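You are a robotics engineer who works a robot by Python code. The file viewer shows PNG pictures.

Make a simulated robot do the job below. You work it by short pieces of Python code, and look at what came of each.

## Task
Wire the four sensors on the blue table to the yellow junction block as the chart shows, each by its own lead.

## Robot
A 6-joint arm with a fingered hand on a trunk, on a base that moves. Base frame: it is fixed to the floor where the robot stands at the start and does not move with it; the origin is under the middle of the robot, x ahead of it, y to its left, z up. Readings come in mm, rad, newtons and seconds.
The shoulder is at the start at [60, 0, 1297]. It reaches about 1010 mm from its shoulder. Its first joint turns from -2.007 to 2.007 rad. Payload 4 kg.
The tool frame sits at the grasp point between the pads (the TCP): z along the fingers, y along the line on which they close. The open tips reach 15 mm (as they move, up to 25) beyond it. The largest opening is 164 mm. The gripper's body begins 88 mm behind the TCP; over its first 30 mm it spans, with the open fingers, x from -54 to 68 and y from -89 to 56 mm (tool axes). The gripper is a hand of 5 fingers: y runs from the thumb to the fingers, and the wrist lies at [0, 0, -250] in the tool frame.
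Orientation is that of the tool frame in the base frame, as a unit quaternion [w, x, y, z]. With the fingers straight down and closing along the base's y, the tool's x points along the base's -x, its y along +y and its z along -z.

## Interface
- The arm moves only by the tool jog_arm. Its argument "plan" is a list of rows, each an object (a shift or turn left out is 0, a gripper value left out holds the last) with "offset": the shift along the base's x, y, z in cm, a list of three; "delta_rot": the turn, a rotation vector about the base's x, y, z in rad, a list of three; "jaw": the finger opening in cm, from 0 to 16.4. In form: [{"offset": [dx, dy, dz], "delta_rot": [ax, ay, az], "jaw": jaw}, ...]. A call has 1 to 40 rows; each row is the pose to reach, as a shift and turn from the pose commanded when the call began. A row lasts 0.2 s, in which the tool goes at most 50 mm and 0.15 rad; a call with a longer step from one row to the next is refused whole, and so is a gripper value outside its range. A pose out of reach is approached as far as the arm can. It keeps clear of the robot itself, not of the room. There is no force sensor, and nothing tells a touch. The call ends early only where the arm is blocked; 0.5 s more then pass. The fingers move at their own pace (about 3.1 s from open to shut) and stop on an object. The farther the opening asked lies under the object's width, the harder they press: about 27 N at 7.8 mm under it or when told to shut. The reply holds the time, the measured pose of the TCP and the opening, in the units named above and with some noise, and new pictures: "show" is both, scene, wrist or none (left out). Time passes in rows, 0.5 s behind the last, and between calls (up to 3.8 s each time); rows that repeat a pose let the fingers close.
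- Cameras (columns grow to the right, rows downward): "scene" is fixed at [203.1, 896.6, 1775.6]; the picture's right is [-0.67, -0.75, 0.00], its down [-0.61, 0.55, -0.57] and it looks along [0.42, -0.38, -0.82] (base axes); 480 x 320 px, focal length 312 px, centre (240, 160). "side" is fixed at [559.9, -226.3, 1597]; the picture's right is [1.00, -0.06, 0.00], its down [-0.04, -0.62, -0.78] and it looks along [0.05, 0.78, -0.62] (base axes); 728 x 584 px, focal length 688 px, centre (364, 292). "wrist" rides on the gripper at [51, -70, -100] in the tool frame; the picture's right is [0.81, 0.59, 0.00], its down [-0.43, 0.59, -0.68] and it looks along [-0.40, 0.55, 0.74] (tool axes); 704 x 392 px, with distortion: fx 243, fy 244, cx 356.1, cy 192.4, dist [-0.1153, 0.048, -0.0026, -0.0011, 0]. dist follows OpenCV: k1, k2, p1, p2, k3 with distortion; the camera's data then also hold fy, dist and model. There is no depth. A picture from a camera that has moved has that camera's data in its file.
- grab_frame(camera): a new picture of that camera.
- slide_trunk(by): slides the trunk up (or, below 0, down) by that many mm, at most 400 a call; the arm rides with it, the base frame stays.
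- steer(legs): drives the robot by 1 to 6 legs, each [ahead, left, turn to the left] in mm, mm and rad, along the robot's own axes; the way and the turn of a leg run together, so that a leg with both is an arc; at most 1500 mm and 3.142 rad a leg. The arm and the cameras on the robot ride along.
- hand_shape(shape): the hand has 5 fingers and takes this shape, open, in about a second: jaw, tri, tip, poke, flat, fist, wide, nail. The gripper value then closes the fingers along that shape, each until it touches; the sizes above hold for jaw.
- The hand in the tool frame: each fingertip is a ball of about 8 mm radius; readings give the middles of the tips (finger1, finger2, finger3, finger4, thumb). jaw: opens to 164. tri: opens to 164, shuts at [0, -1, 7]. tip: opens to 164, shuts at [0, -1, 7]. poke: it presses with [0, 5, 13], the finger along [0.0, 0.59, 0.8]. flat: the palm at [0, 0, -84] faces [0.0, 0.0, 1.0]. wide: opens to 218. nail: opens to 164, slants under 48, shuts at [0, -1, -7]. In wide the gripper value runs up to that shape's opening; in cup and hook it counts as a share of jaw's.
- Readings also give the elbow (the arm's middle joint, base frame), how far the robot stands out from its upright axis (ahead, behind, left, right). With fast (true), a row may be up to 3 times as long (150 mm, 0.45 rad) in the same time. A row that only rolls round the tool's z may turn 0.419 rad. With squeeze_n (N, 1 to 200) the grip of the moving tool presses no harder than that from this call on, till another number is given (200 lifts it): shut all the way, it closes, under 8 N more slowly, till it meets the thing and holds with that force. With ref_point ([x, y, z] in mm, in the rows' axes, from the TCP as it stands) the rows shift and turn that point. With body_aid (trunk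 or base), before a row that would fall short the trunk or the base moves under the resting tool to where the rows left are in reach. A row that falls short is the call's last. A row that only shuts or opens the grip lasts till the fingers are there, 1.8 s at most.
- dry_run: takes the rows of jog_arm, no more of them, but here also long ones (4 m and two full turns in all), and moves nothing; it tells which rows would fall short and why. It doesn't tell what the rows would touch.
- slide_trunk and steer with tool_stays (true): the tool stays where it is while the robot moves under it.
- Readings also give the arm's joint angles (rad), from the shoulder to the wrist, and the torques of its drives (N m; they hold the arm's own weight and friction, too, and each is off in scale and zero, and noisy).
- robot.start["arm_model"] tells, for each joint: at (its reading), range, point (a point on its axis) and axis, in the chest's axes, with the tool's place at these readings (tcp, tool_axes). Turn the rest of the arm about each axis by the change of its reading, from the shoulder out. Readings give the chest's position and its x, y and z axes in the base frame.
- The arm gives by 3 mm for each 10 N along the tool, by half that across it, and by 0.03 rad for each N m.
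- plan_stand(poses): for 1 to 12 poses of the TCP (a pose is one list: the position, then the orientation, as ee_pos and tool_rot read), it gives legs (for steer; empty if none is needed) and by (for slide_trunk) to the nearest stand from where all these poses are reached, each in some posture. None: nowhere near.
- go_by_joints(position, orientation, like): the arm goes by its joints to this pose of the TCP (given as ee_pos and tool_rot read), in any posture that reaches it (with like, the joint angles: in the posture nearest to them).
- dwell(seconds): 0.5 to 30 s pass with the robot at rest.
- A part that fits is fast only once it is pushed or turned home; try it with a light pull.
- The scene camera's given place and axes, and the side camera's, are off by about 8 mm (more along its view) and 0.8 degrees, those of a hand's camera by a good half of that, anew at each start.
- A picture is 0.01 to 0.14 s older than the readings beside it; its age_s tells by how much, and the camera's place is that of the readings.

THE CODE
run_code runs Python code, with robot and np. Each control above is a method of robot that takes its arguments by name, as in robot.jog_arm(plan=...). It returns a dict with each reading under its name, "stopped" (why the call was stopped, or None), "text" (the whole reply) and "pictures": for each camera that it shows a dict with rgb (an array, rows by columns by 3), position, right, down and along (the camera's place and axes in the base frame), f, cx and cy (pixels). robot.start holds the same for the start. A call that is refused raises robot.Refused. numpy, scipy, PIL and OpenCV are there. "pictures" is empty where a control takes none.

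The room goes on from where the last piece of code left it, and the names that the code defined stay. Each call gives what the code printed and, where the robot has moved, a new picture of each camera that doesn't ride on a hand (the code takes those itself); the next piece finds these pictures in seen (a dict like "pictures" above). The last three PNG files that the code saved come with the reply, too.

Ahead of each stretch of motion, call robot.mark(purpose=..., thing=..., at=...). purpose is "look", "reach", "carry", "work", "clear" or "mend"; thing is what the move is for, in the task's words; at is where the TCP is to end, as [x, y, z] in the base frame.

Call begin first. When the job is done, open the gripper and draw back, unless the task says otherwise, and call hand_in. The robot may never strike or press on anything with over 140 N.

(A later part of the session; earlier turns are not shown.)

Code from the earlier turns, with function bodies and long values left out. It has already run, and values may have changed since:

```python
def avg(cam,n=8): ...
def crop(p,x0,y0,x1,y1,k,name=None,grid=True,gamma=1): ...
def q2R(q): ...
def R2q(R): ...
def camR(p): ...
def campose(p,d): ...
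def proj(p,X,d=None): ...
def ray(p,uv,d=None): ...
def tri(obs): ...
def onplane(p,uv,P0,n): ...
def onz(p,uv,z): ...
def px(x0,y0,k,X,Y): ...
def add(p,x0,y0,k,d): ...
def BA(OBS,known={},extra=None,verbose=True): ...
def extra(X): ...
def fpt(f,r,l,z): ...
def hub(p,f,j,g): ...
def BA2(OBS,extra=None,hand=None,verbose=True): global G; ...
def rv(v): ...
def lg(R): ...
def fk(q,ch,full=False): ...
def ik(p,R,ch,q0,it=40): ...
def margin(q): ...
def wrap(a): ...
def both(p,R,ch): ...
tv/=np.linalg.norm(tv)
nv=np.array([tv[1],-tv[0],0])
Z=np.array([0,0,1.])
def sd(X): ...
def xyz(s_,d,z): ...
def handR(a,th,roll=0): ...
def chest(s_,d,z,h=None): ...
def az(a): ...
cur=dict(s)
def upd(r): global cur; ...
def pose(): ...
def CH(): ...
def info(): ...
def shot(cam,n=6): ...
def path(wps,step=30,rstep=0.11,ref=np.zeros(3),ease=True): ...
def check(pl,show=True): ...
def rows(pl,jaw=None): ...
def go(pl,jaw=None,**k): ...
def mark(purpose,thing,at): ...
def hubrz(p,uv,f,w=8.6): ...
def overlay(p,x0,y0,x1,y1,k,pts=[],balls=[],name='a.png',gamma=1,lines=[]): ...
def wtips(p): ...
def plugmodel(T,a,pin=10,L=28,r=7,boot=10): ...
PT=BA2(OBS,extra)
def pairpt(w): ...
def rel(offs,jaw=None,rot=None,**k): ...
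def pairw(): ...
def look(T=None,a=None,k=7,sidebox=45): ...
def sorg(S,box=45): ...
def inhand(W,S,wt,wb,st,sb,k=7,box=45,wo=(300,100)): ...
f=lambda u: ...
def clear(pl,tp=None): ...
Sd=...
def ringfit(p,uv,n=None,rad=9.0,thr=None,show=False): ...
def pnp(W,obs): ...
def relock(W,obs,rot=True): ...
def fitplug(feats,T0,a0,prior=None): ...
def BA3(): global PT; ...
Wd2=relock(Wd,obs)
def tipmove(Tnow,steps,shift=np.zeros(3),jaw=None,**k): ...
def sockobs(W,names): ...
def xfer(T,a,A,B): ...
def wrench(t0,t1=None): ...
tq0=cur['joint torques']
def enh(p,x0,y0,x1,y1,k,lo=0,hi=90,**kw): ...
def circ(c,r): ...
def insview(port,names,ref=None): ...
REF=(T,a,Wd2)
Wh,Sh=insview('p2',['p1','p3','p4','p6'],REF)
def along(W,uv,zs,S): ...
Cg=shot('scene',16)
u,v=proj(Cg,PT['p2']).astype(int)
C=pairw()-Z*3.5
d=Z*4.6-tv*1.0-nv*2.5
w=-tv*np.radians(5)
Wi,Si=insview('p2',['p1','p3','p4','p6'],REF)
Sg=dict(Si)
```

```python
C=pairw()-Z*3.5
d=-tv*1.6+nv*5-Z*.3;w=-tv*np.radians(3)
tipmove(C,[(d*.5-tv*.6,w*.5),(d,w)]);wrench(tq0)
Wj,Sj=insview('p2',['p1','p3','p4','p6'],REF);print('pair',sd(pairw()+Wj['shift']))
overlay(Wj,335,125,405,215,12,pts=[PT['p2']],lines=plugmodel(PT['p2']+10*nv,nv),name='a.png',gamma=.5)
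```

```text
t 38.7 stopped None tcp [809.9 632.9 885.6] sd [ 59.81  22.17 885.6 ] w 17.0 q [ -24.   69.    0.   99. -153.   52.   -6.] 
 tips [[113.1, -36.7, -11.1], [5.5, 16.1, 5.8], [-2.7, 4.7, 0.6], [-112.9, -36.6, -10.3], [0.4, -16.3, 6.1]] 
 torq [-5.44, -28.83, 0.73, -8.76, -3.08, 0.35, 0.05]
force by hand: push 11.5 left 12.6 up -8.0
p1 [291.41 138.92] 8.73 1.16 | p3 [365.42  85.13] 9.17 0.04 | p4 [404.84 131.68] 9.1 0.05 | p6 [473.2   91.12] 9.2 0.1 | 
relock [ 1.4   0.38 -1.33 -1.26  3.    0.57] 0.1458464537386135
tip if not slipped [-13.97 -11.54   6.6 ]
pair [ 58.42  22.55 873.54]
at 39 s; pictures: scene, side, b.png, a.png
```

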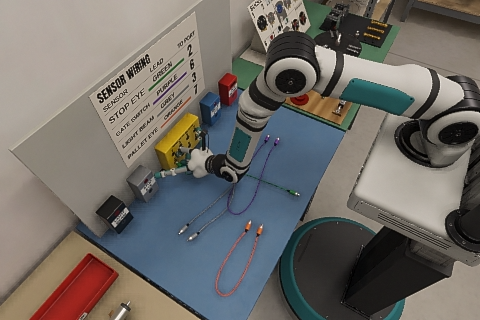

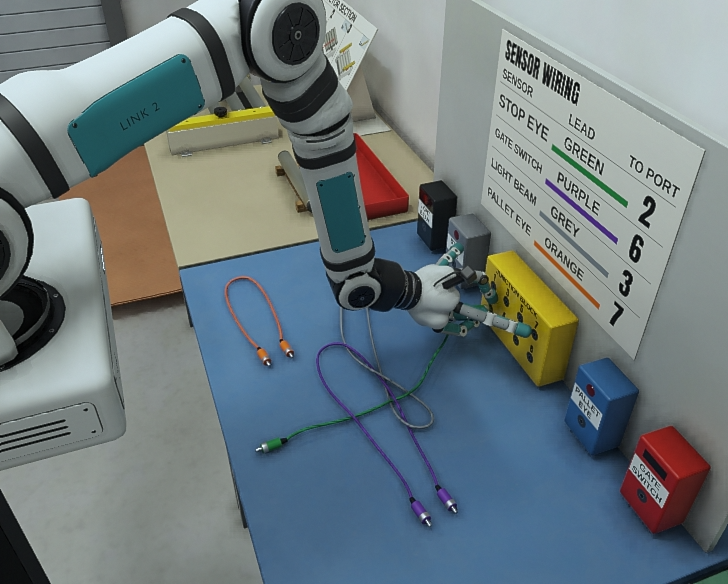

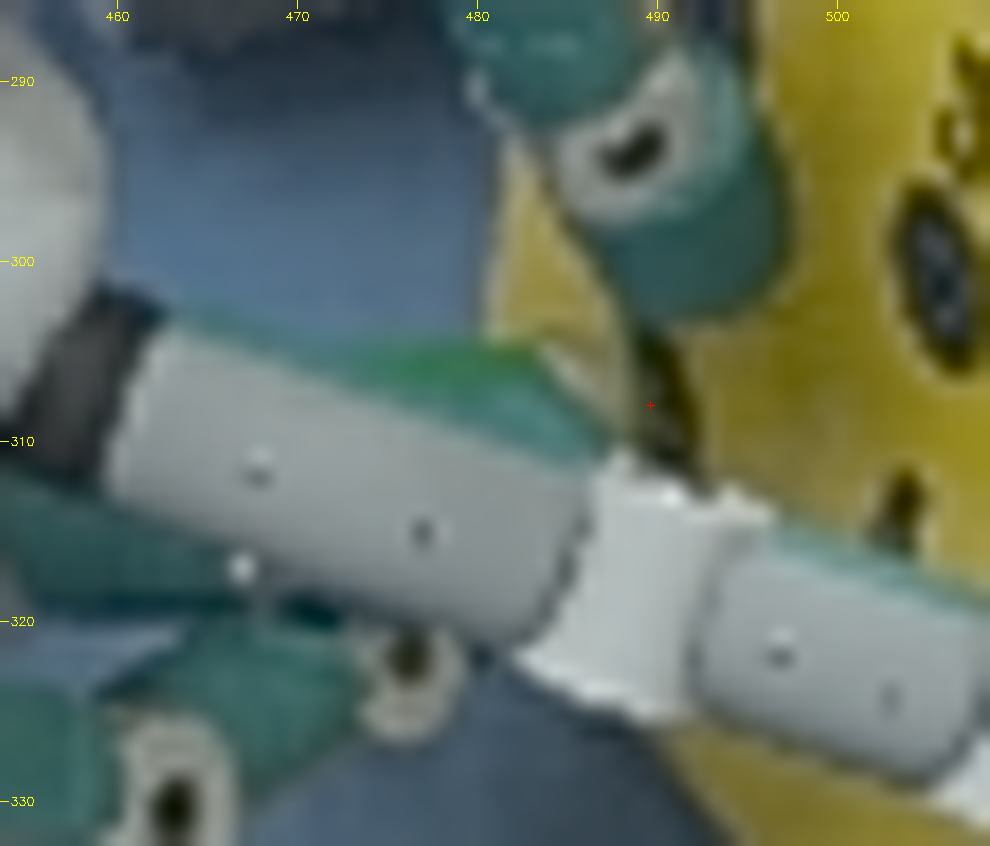

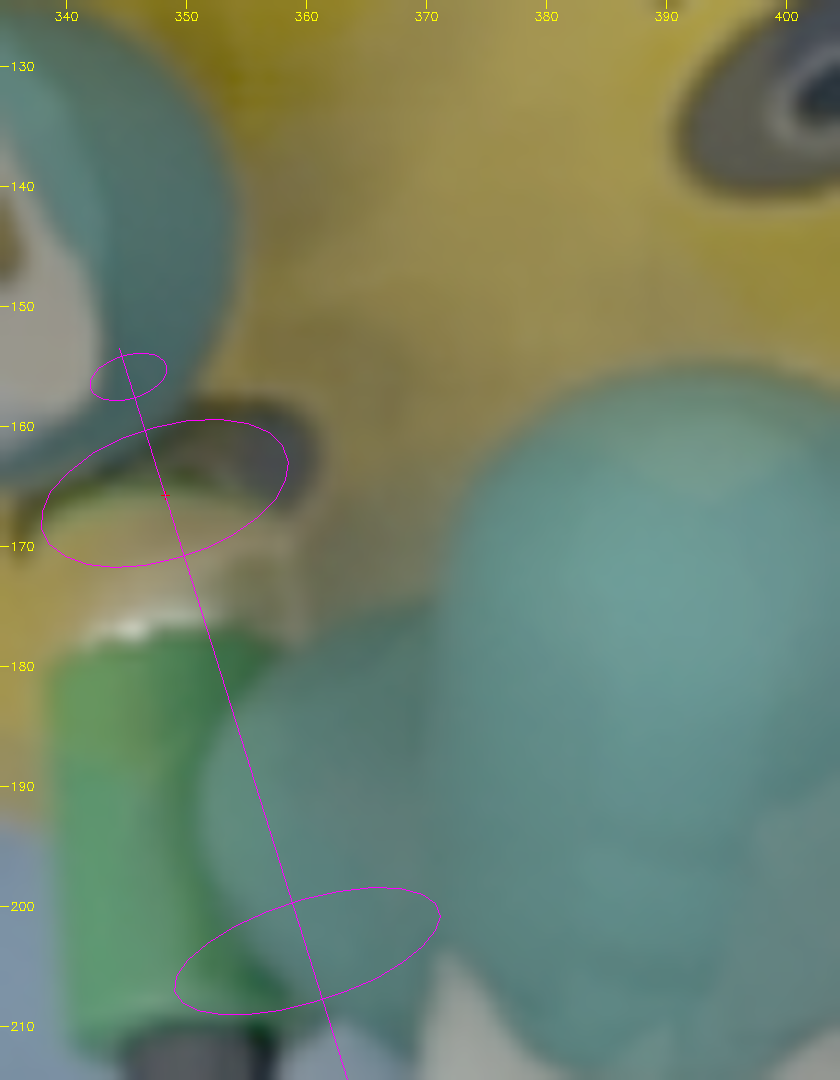

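```python
Wk=shot('wrist');crop(Wk,200,60,520,300,4,'a.png',gamma=.6)
print(Wk['position'],Wi['position'],Wk['along'],Wi['along'])
Sk=shot('side');crop(Sk,400,240,550,390,7,'b.png',gamma=.8)
print(cur['text'])
```

```text
[772.6 559.8 993.6] [771.61 571.29 995.13] [ 0.29  0.5  -0.82] [ 0.23  0.49 -0.84]
time_s: 38.7
ee_pos: [809.9, 632.9, 885.6]
tool_rot: [-0.422, 0.683, -0.509, 0.311]
width: 17.0
shape: tri
fingertips: [[113.1, -36.7, -11.1], [5.5, 16.1, 5.8], [-2.7, 4.7, 0.6], [-112.9, -36.6, -10.3], [0.4, -16.3, 6.1]]
joint angles: [-0.415, 1.203, 0.0, 1.731, -2.667, 0.916, -0.098]
joint torques: [-5.44, -28.83, 0.73, -8.76, -3.08, 0.35, 0.05]
elbow: [504.0, 486.0, 1388.0]
joints allow a turn about the tool's z of: [2.967, -2.793]
trunk travel left (down, up): [-825.0, 165.0]
robot x, y, heading: [186.4, 244.5, 0.298]
stands out: [733.0, 341.0, 315.0, 308.0]
chest position: [187.4, 247.1, 1296.7]
chest axes: [[0.9556, 0.2946, -0.0011], [-0.2946, 0.9556, -0.0021], [0.0004, 0.0024, 1.0]]
at 39 s; pictures: a.png, b.png
```

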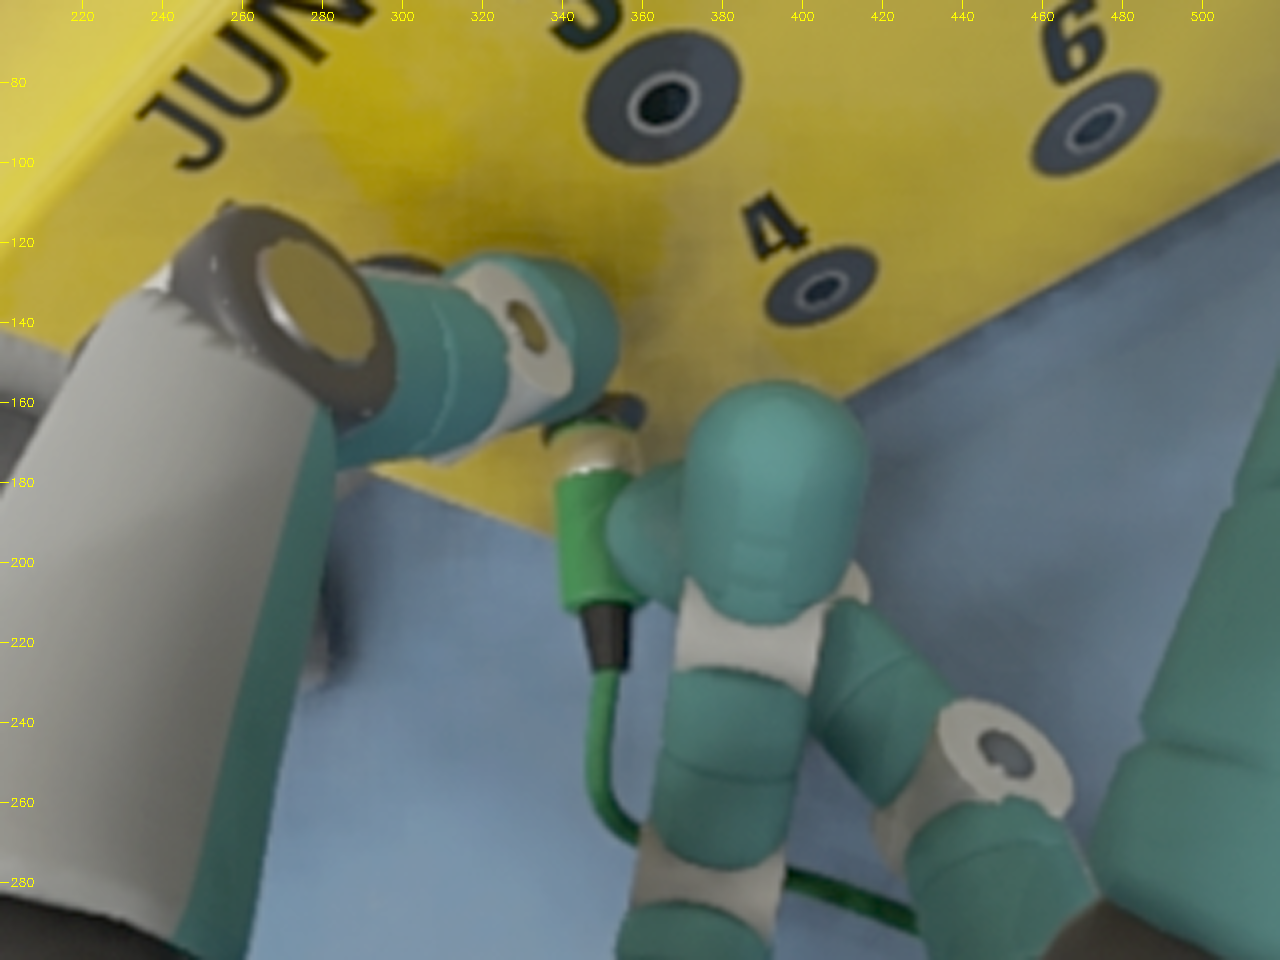

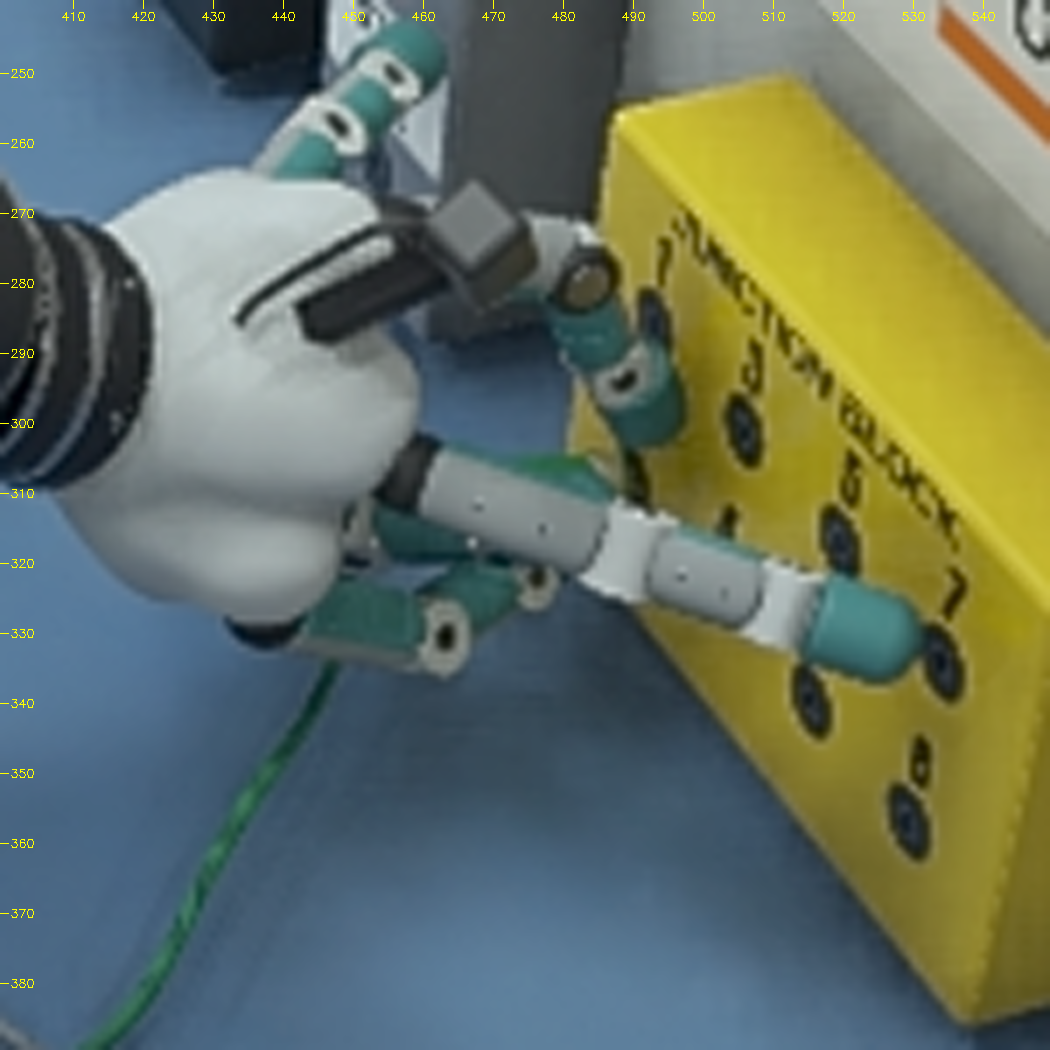

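```python
mark('mend','green lead',pose()[0]-nv*14+Z*5)
rel([-nv*5,-nv*7+Z*2,-nv*13+Z*4,-nv*18+Z*5,-nv*18+Z*5],jaw=[26,36,44,50,50])
Wl,Sl=insview('p2',['p1','p3','p4','p6'],REF);print('pair',sd(pairw()+Wl['shift']))
overlay(Wl,310,110,440,240,8,pts=[PT['p2']],lines=plugmodel(PT['p2']+6*nv,nv),name='a.png',gamma=.6)
```

```text
t 40.5 stopped None tcp [795.6 631.4 891.9] sd [ 62.54  36.28 891.9 ] w 47.5 q [ -25.   68.    0.  102. -152.   55.   -5.] 
 tips [[113.1, -36.7, -11.1], [19.0, 25.7, 7.0], [-18.6, 26.8, 6.8], [-112.9, -37.9, -10.9], [0.3, -31.9, 7.5]] 
 torq [-0.83, -25.78, 0.77, -4.73, -0.17, 1.06, -0.06]
p1 [318.46 104.9 ] 8.42 0.47 | p3 [383.62  55.86] 9.12 0.02 | p4 [416.87 106.92] 9.05 0.05 | p6 [482.08  67.03] 9.16 0.06 | 
relock [ 1.18  0.23 -0.3   0.15  2.94  0.87] 0.1220320503240373
tip if not slipped [-1.79  4.86 13.86]
pair [ 62.36  40.37 864.98]
at 40 s; pictures: scene, side, b.png, a.png
```

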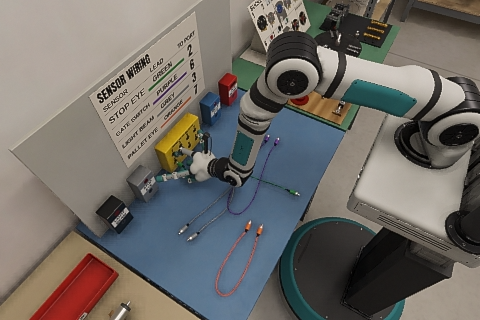

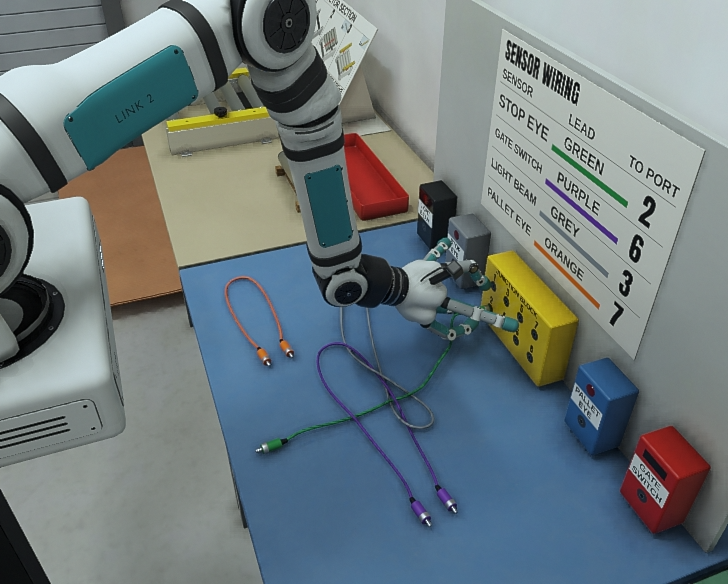

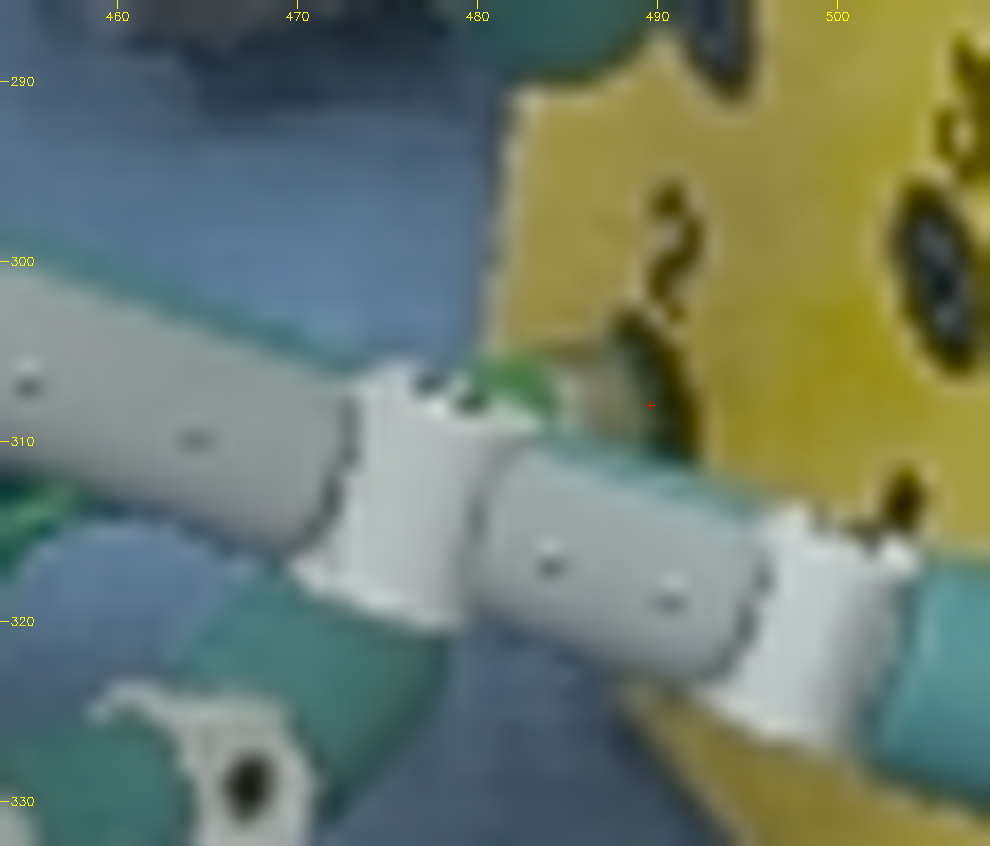

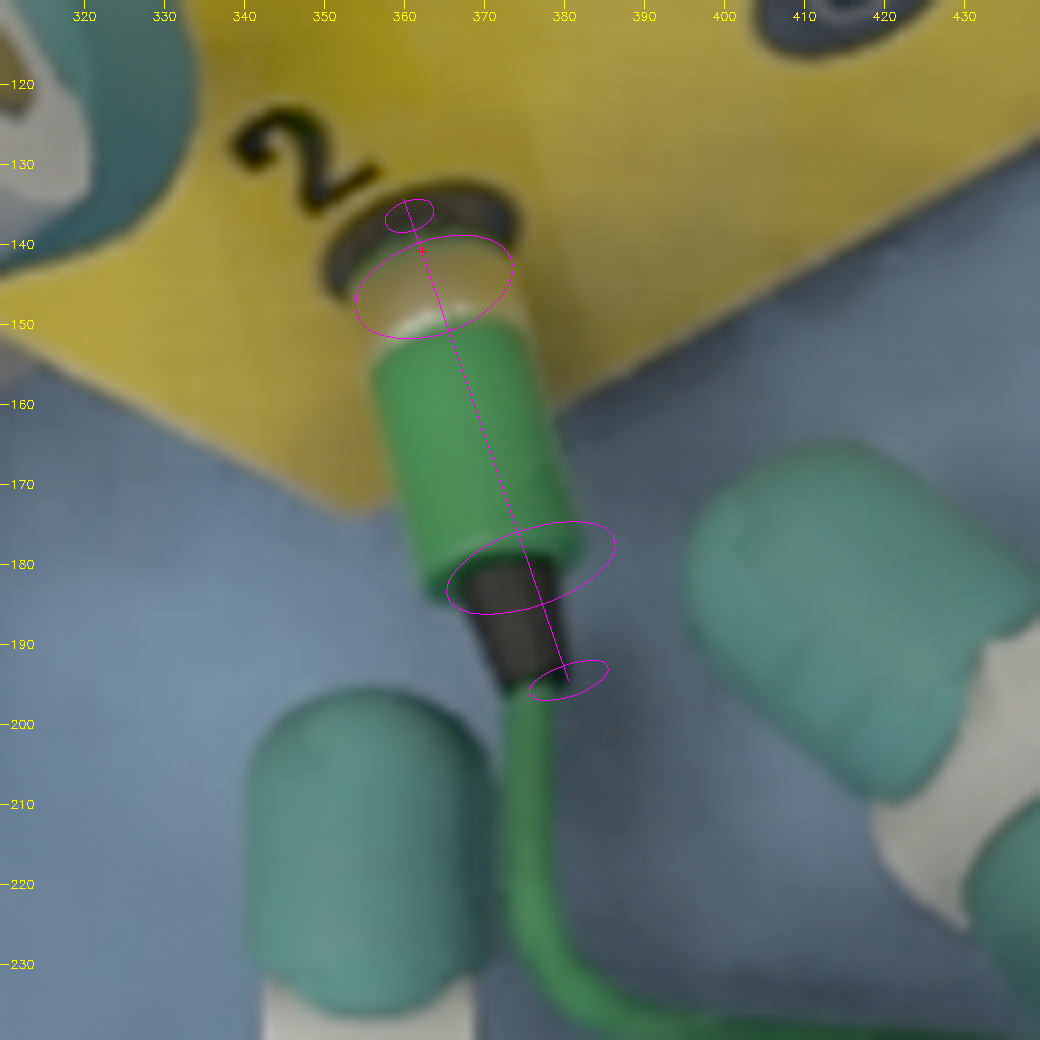

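```python
CEN=np.array([0,-1,7.])
Rt=handR(nv,np.radians(69))
c=PT['p2']-nv*25.5+tv*2.2-Wl['shift']
e,R=pose();c0=e+R@CEN;print(sd(c0),sd(c))
pl=path([(c0*.45+c*.55-nv*2.5+tv*1,Rt),(c,Rt)],ref=CEN,step=9)
check(pl);mark('reach','green lead',pl[-1][0]);go(pl,42)
Wm,Sm=insview('p2',['p3','p4','p6'],REF)
overlay(Wm,310,110,440,240,8,pts=[PT['p2']],lines=plugmodel(PT['p2']+6*nv,nv),balls=[(t+Wm['shift'],8) for t in wtips(Wm)],name='a.png',gamma=.6)
print([sd(t+Wm['shift']) for t in wtips(Wm)])
```

```text
[ 62.55  29.55 889.73] [ 65.85  24.41 863.63]
rows 4 margin deg 11.6 err 0.0 max dq 0.07 min|j6| 57.0 end q [ -26.   75.    0.   96. -152.   61.   -4.] wrist min d,z 264.0 955.0
t 41.8 stopped None tcp [798.8 634.4 864.7] sd [ 64.48  32.35 864.7 ] w 42.3 q [ -25.   75.    0.   96. -152.   61.   -4.] 
 tips [[112.3, -35.7, -10.3], [17.3, 23.7, 5.8], [-17.2, 23.9, 6.2], [-110.3, -35.9, -9.4], [0.2, -28.2, 6.2]] 
 torq [-0.99, -26.01, 0.86, -4.19, -0.17, 1.05, -0.04]
 miss [-0.6  -1.61 -0.51] [-0.01  0.14 -0.17]
p3 [362.73  10.71] 9.06 0.05 | p4 [409.28  86.98] 8.98 0.02 | p6 [486.55  37.18] 9.07 0.07 | 
relock [-0.22  0.78 -0.58  1.48  4.77  1.88] 0.1790589140736074
tip if not slipped [  0.75  -0.47 -10.62]
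[array([-47.03,  29.39, 901.07]), array([ 48.02,  35.51, 839.91]), array([ 82.52,  35.11, 839.6 ]), array([175.56,  27.82, 901.05]), array([ 65.04,  16.37, 888.18])]
at 44 s; pictures: scene, side, b.png, a.png
```

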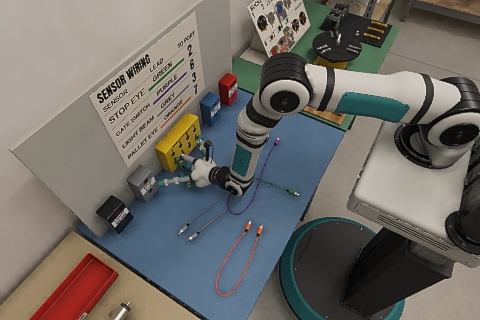

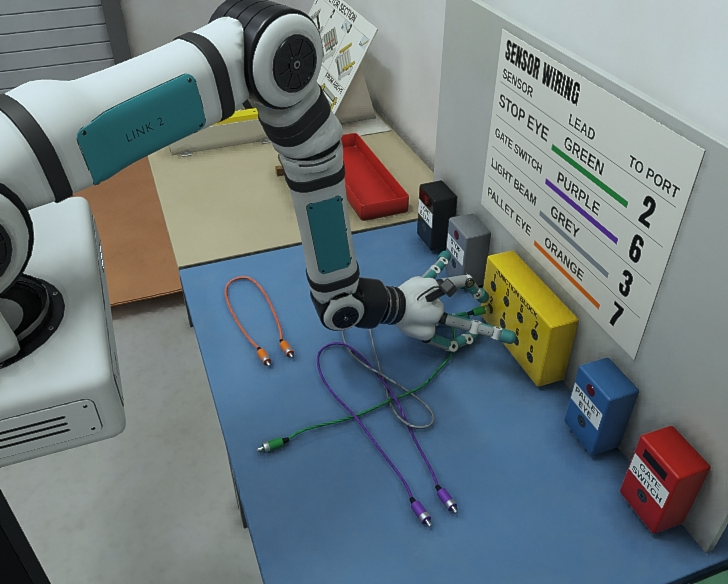

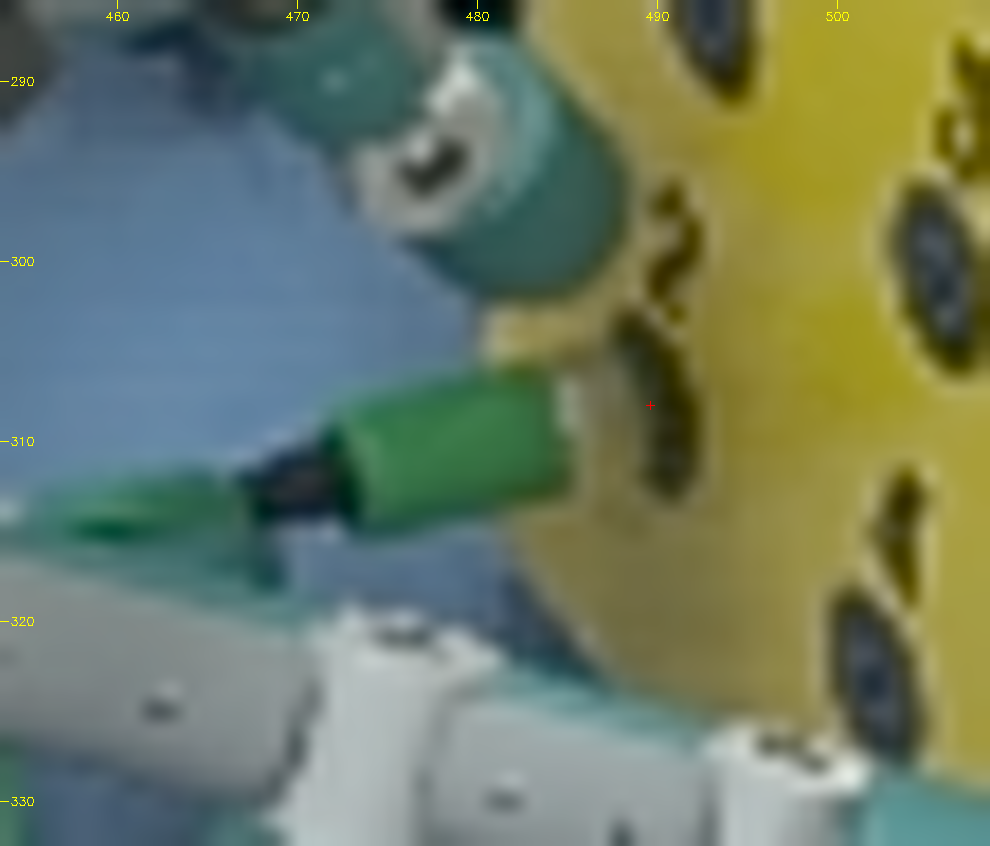

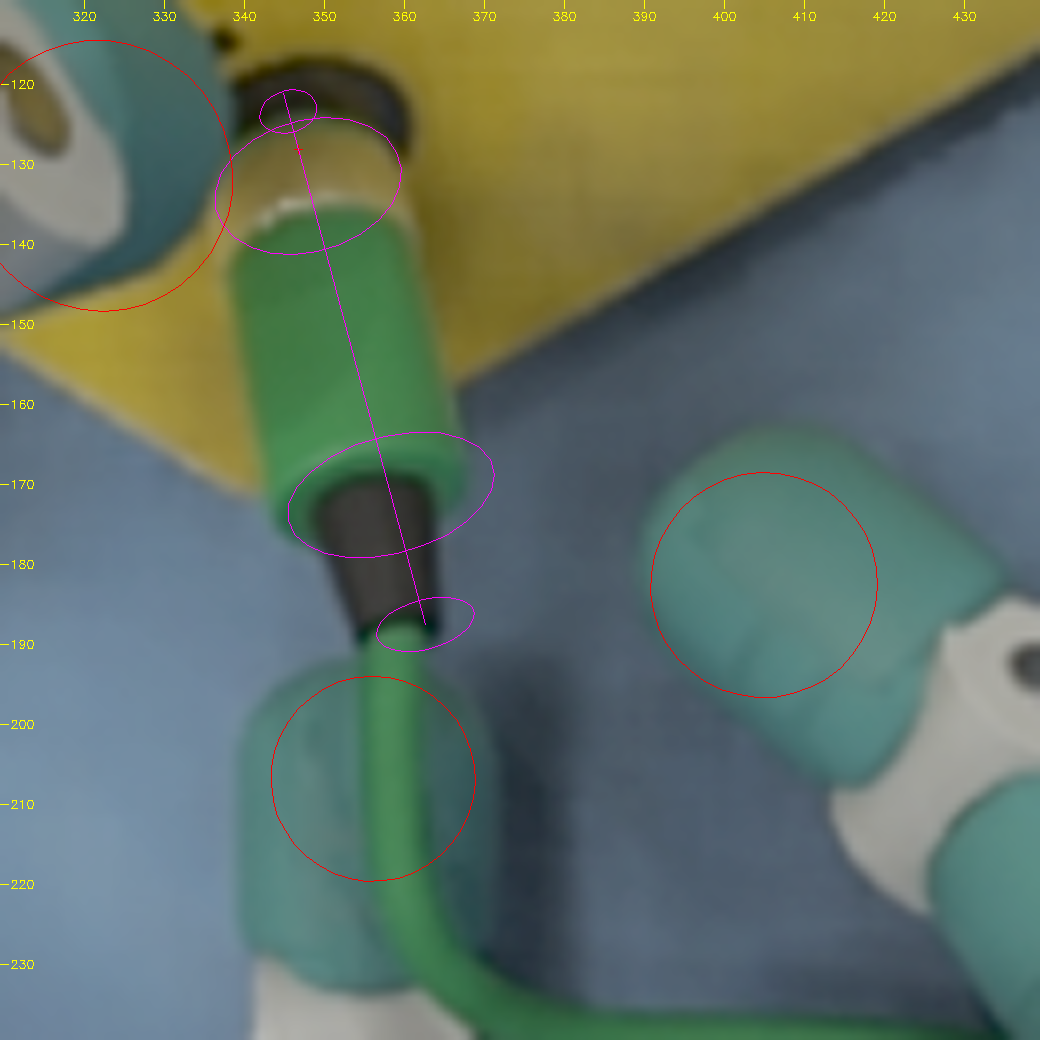

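```python
tq0=cur['joint torques']
d=nv*5+Z*.7
rel([d,d,d],jaw=[36,0,0],squeeze_n=15);wrench(tq0)
Wn,Sn=insview('p2',['p3','p4','p6'],REF)
overlay(Wn,310,110,440,240,8,pts=[PT['p2']],lines=plugmodel(PT['p2']+6*nv,nv),balls=[(t+Wn['shift'],8) for t in wtips(Wn)],name='a.png',gamma=.6)
print([sd(t+Wn['shift']) for t in wtips(Wn)])
```

```text
t 49.8 stopped None tcp [805.2 637.2 867.1] sd [ 65.29  25.41 867.1 ] w 8.4 q [ -25.   75.    0.   96. -152.   61.   -5.] 
 tips [[100.3, -32.4, -1.5], [8.6, 9.8, 7.3], [-7.0, 8.7, 7.1], [-99.8, -32.2, 0.4], [-0.3, -13.1, 7.2]] 
 torq [-1.1, -23.34, 0.72, -3.81, -0.08, 0.47, -0.09]
force by hand: push 0.3 left -0.1 up -2.8
p3 [370.71  21.96] 9.13 0.03 | p4 [415.64  96.71] 9.04 0.05 | p6 [494.75  47.43] 9.14 0.06 | 
relock [ 0.84  0.12 -1.13 -0.74  4.8   1.98] 0.23626738628126986
tip if not slipped [ 1.25 -6.89 -8.36]
[array([-35.18,  14.83, 896.76]), array([ 56.55,  21.31, 854.2 ]), array([ 72.15,  21.03, 855.3 ]), array([164.91,  12.16, 895.87]), array([ 65.41,  13.15, 875.61])]
at 50 s; pictures: scene, side, b.png, a.png
```

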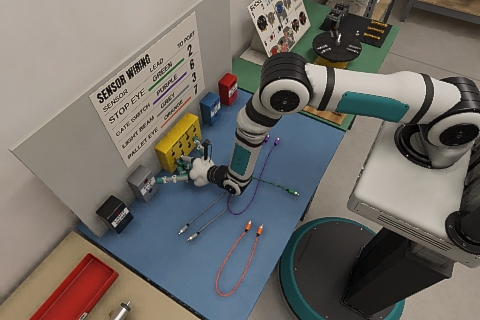

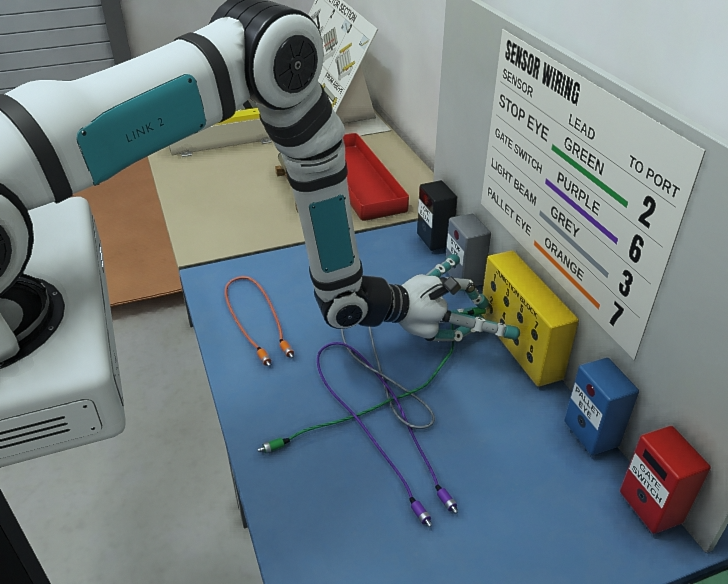

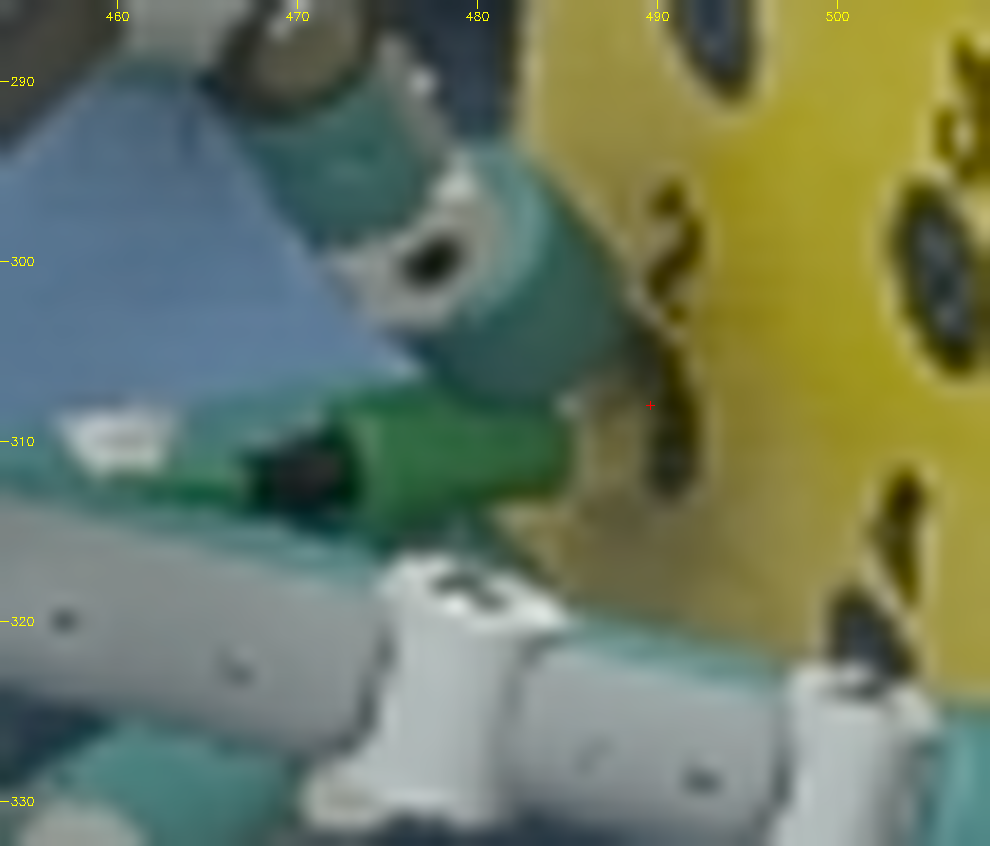

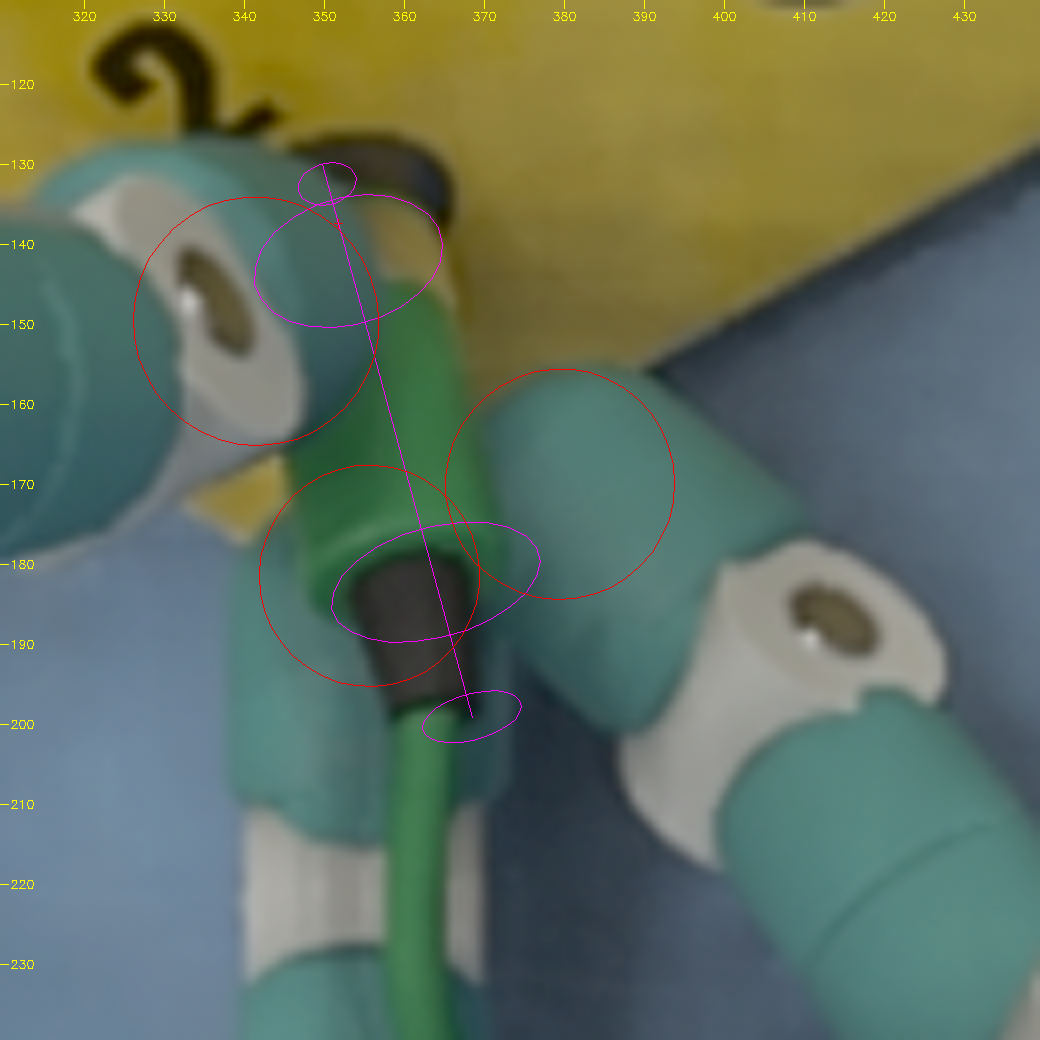

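```python
mark('work','green lead',pose()[0]+nv*4)
def homeview(port,names,depth=10):
    W=shot('wrist');S=shot('side');W2=relock(W,sockobs(W,names));L=plugmodel(PT[port]+depth*nv,nv)
    overlay(W2,320,110,420,230,9,pts=[PT[port]],lines=L,name='a.png',gamma=.6)
    u,v=proj(S,PT[port]).astype(int);overlay(S,u-35,v-22,u+20,v+25,18,lines=L,name='b.png',gamma=.7)
    print('tcp in socket frame',sd(W['pose'][0]+W2['shift'])-sd(PT[port]));return W2,S
rel([nv*2-tv*1.2-Z*.5,nv*5-tv*1.7-Z*.5,nv*8-tv*1.7-Z*.5]);wrench(tq0)
Wo,So=homeview('p2',['p3','p4','p6'])
```

```text
t 50.9 stopped None tcp [807.9 636.9 866.6] sd [ 64.22  22.91 866.6 ] w 8.5 q [ -25.   75.    0.   95. -153.   61.   -5.] 
 tips [[88.9, -28.9, 5.3], [6.1, 10.9, 7.0], [-6.6, 9.6, 6.1], [-89.7, -29.0, 5.2], [-0.3, -13.1, 7.2]] 
 torq [1.56, -26.29, 1.01, -7.47, 0.14, 0.77, -0.12]
force by hand: push 11.4 left -1.0 up -6.2
p3 [369.64  26.18] 9.11 0.01 | p4 [414.94 100.35] 9.03 0.07 | p6 [493.65  52.26] 8.8 0.11 | 
relock [-0.32 -1.18 -0.96 -2.61 -2.58  2.27] 0.08818359521580987
tcp in socket frame [-0.34 25.86  2.31]
at 51 s; pictures: scene, side, a.png, b.png
```

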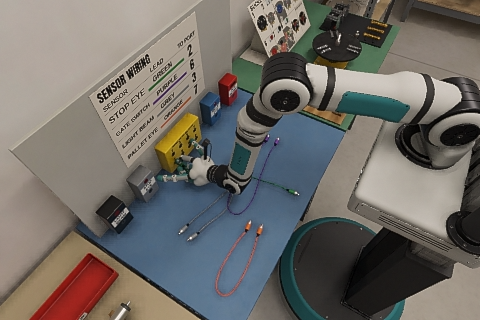

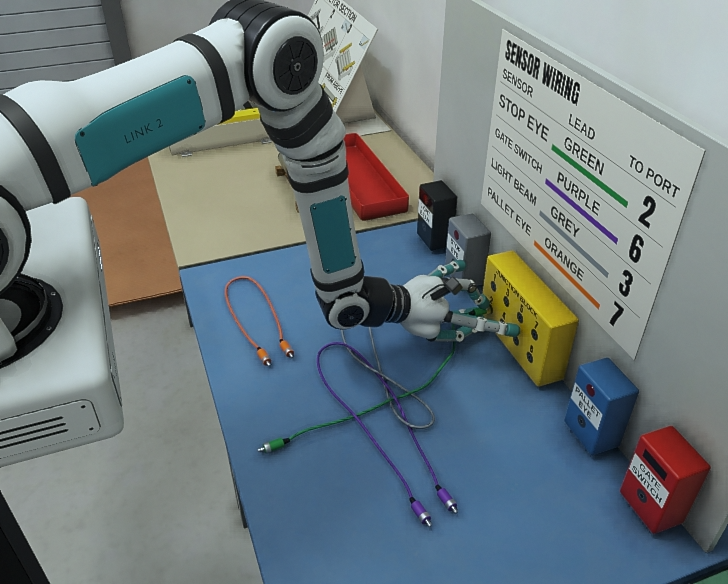

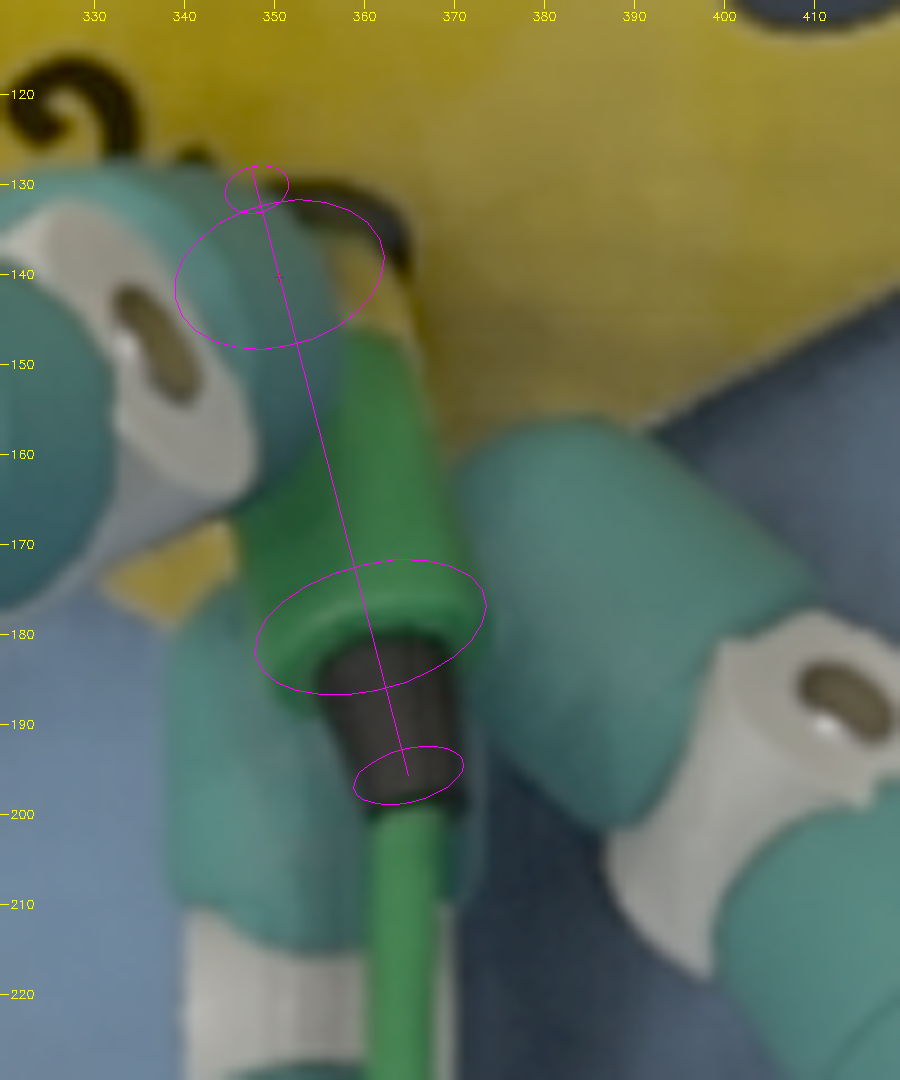

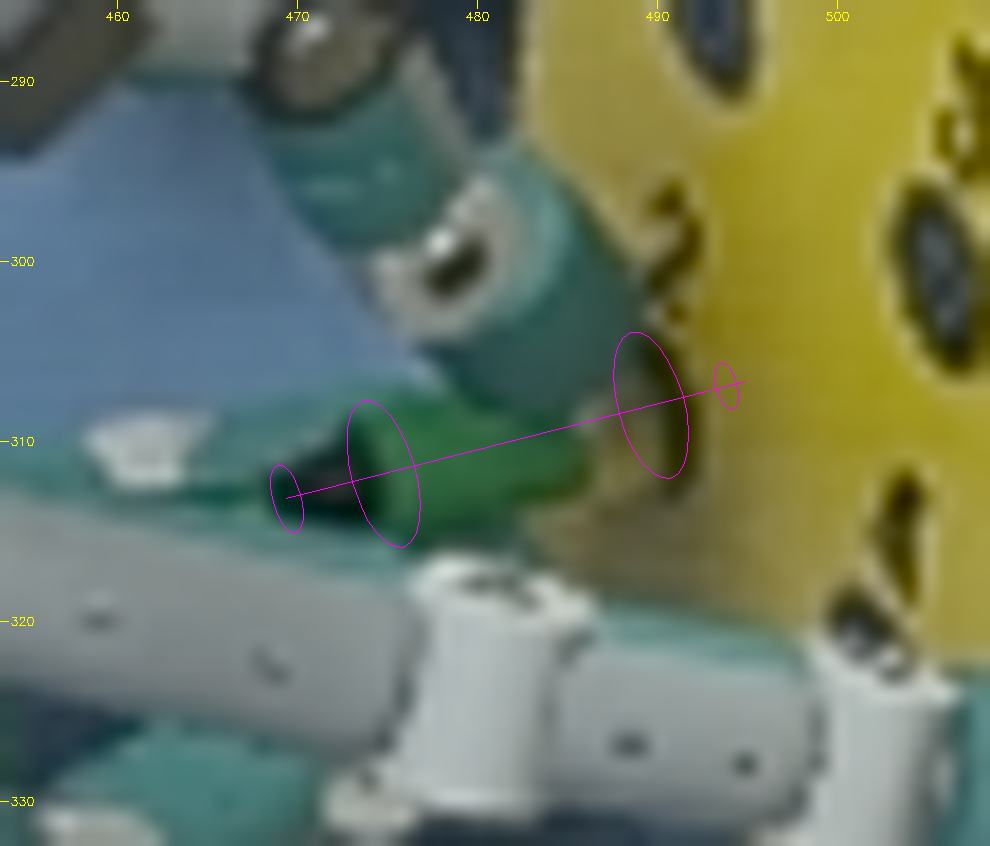

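```python
rel([nv*2.5+Z*1,nv*5+Z*1.6]);wrench(tq0)
Wp,Sp=homeview('p2',['p3','p4','p6'])
```

```text
t 51.5 stopped None tcp [809.6 637.3 866.7] sd [ 64.11  21.17 866.7 ] w 8.5 q [ -25.   75.    0.   95. -153.   60.   -5.] 
 tips [[88.9, -28.9, 5.3], [6.1, 10.9, 7.0], [-6.6, 9.6, 6.1], [-89.1, -29.2, 5.0], [0.0, -12.3, 6.8]] 
 torq [3.39, -29.16, 0.78, -9.24, 0.23, 1.42, -0.17]
force by hand: push 16.3 left -1.9 up -5.6
p3 [371.39  29.74] 9.13 0.03 | p4 [416.48 103.59] 9.04 0.05 | p6 [494.95  56.18] 8.48 0.18 | 
relock [ 0.37 -1.25 -0.2  -0.27 -0.02 -0.48] 0.0030526612574703904
tcp in socket frame [-0.72 23.47  3.17]
at 52 s; pictures: scene, side, a.png, b.png
```

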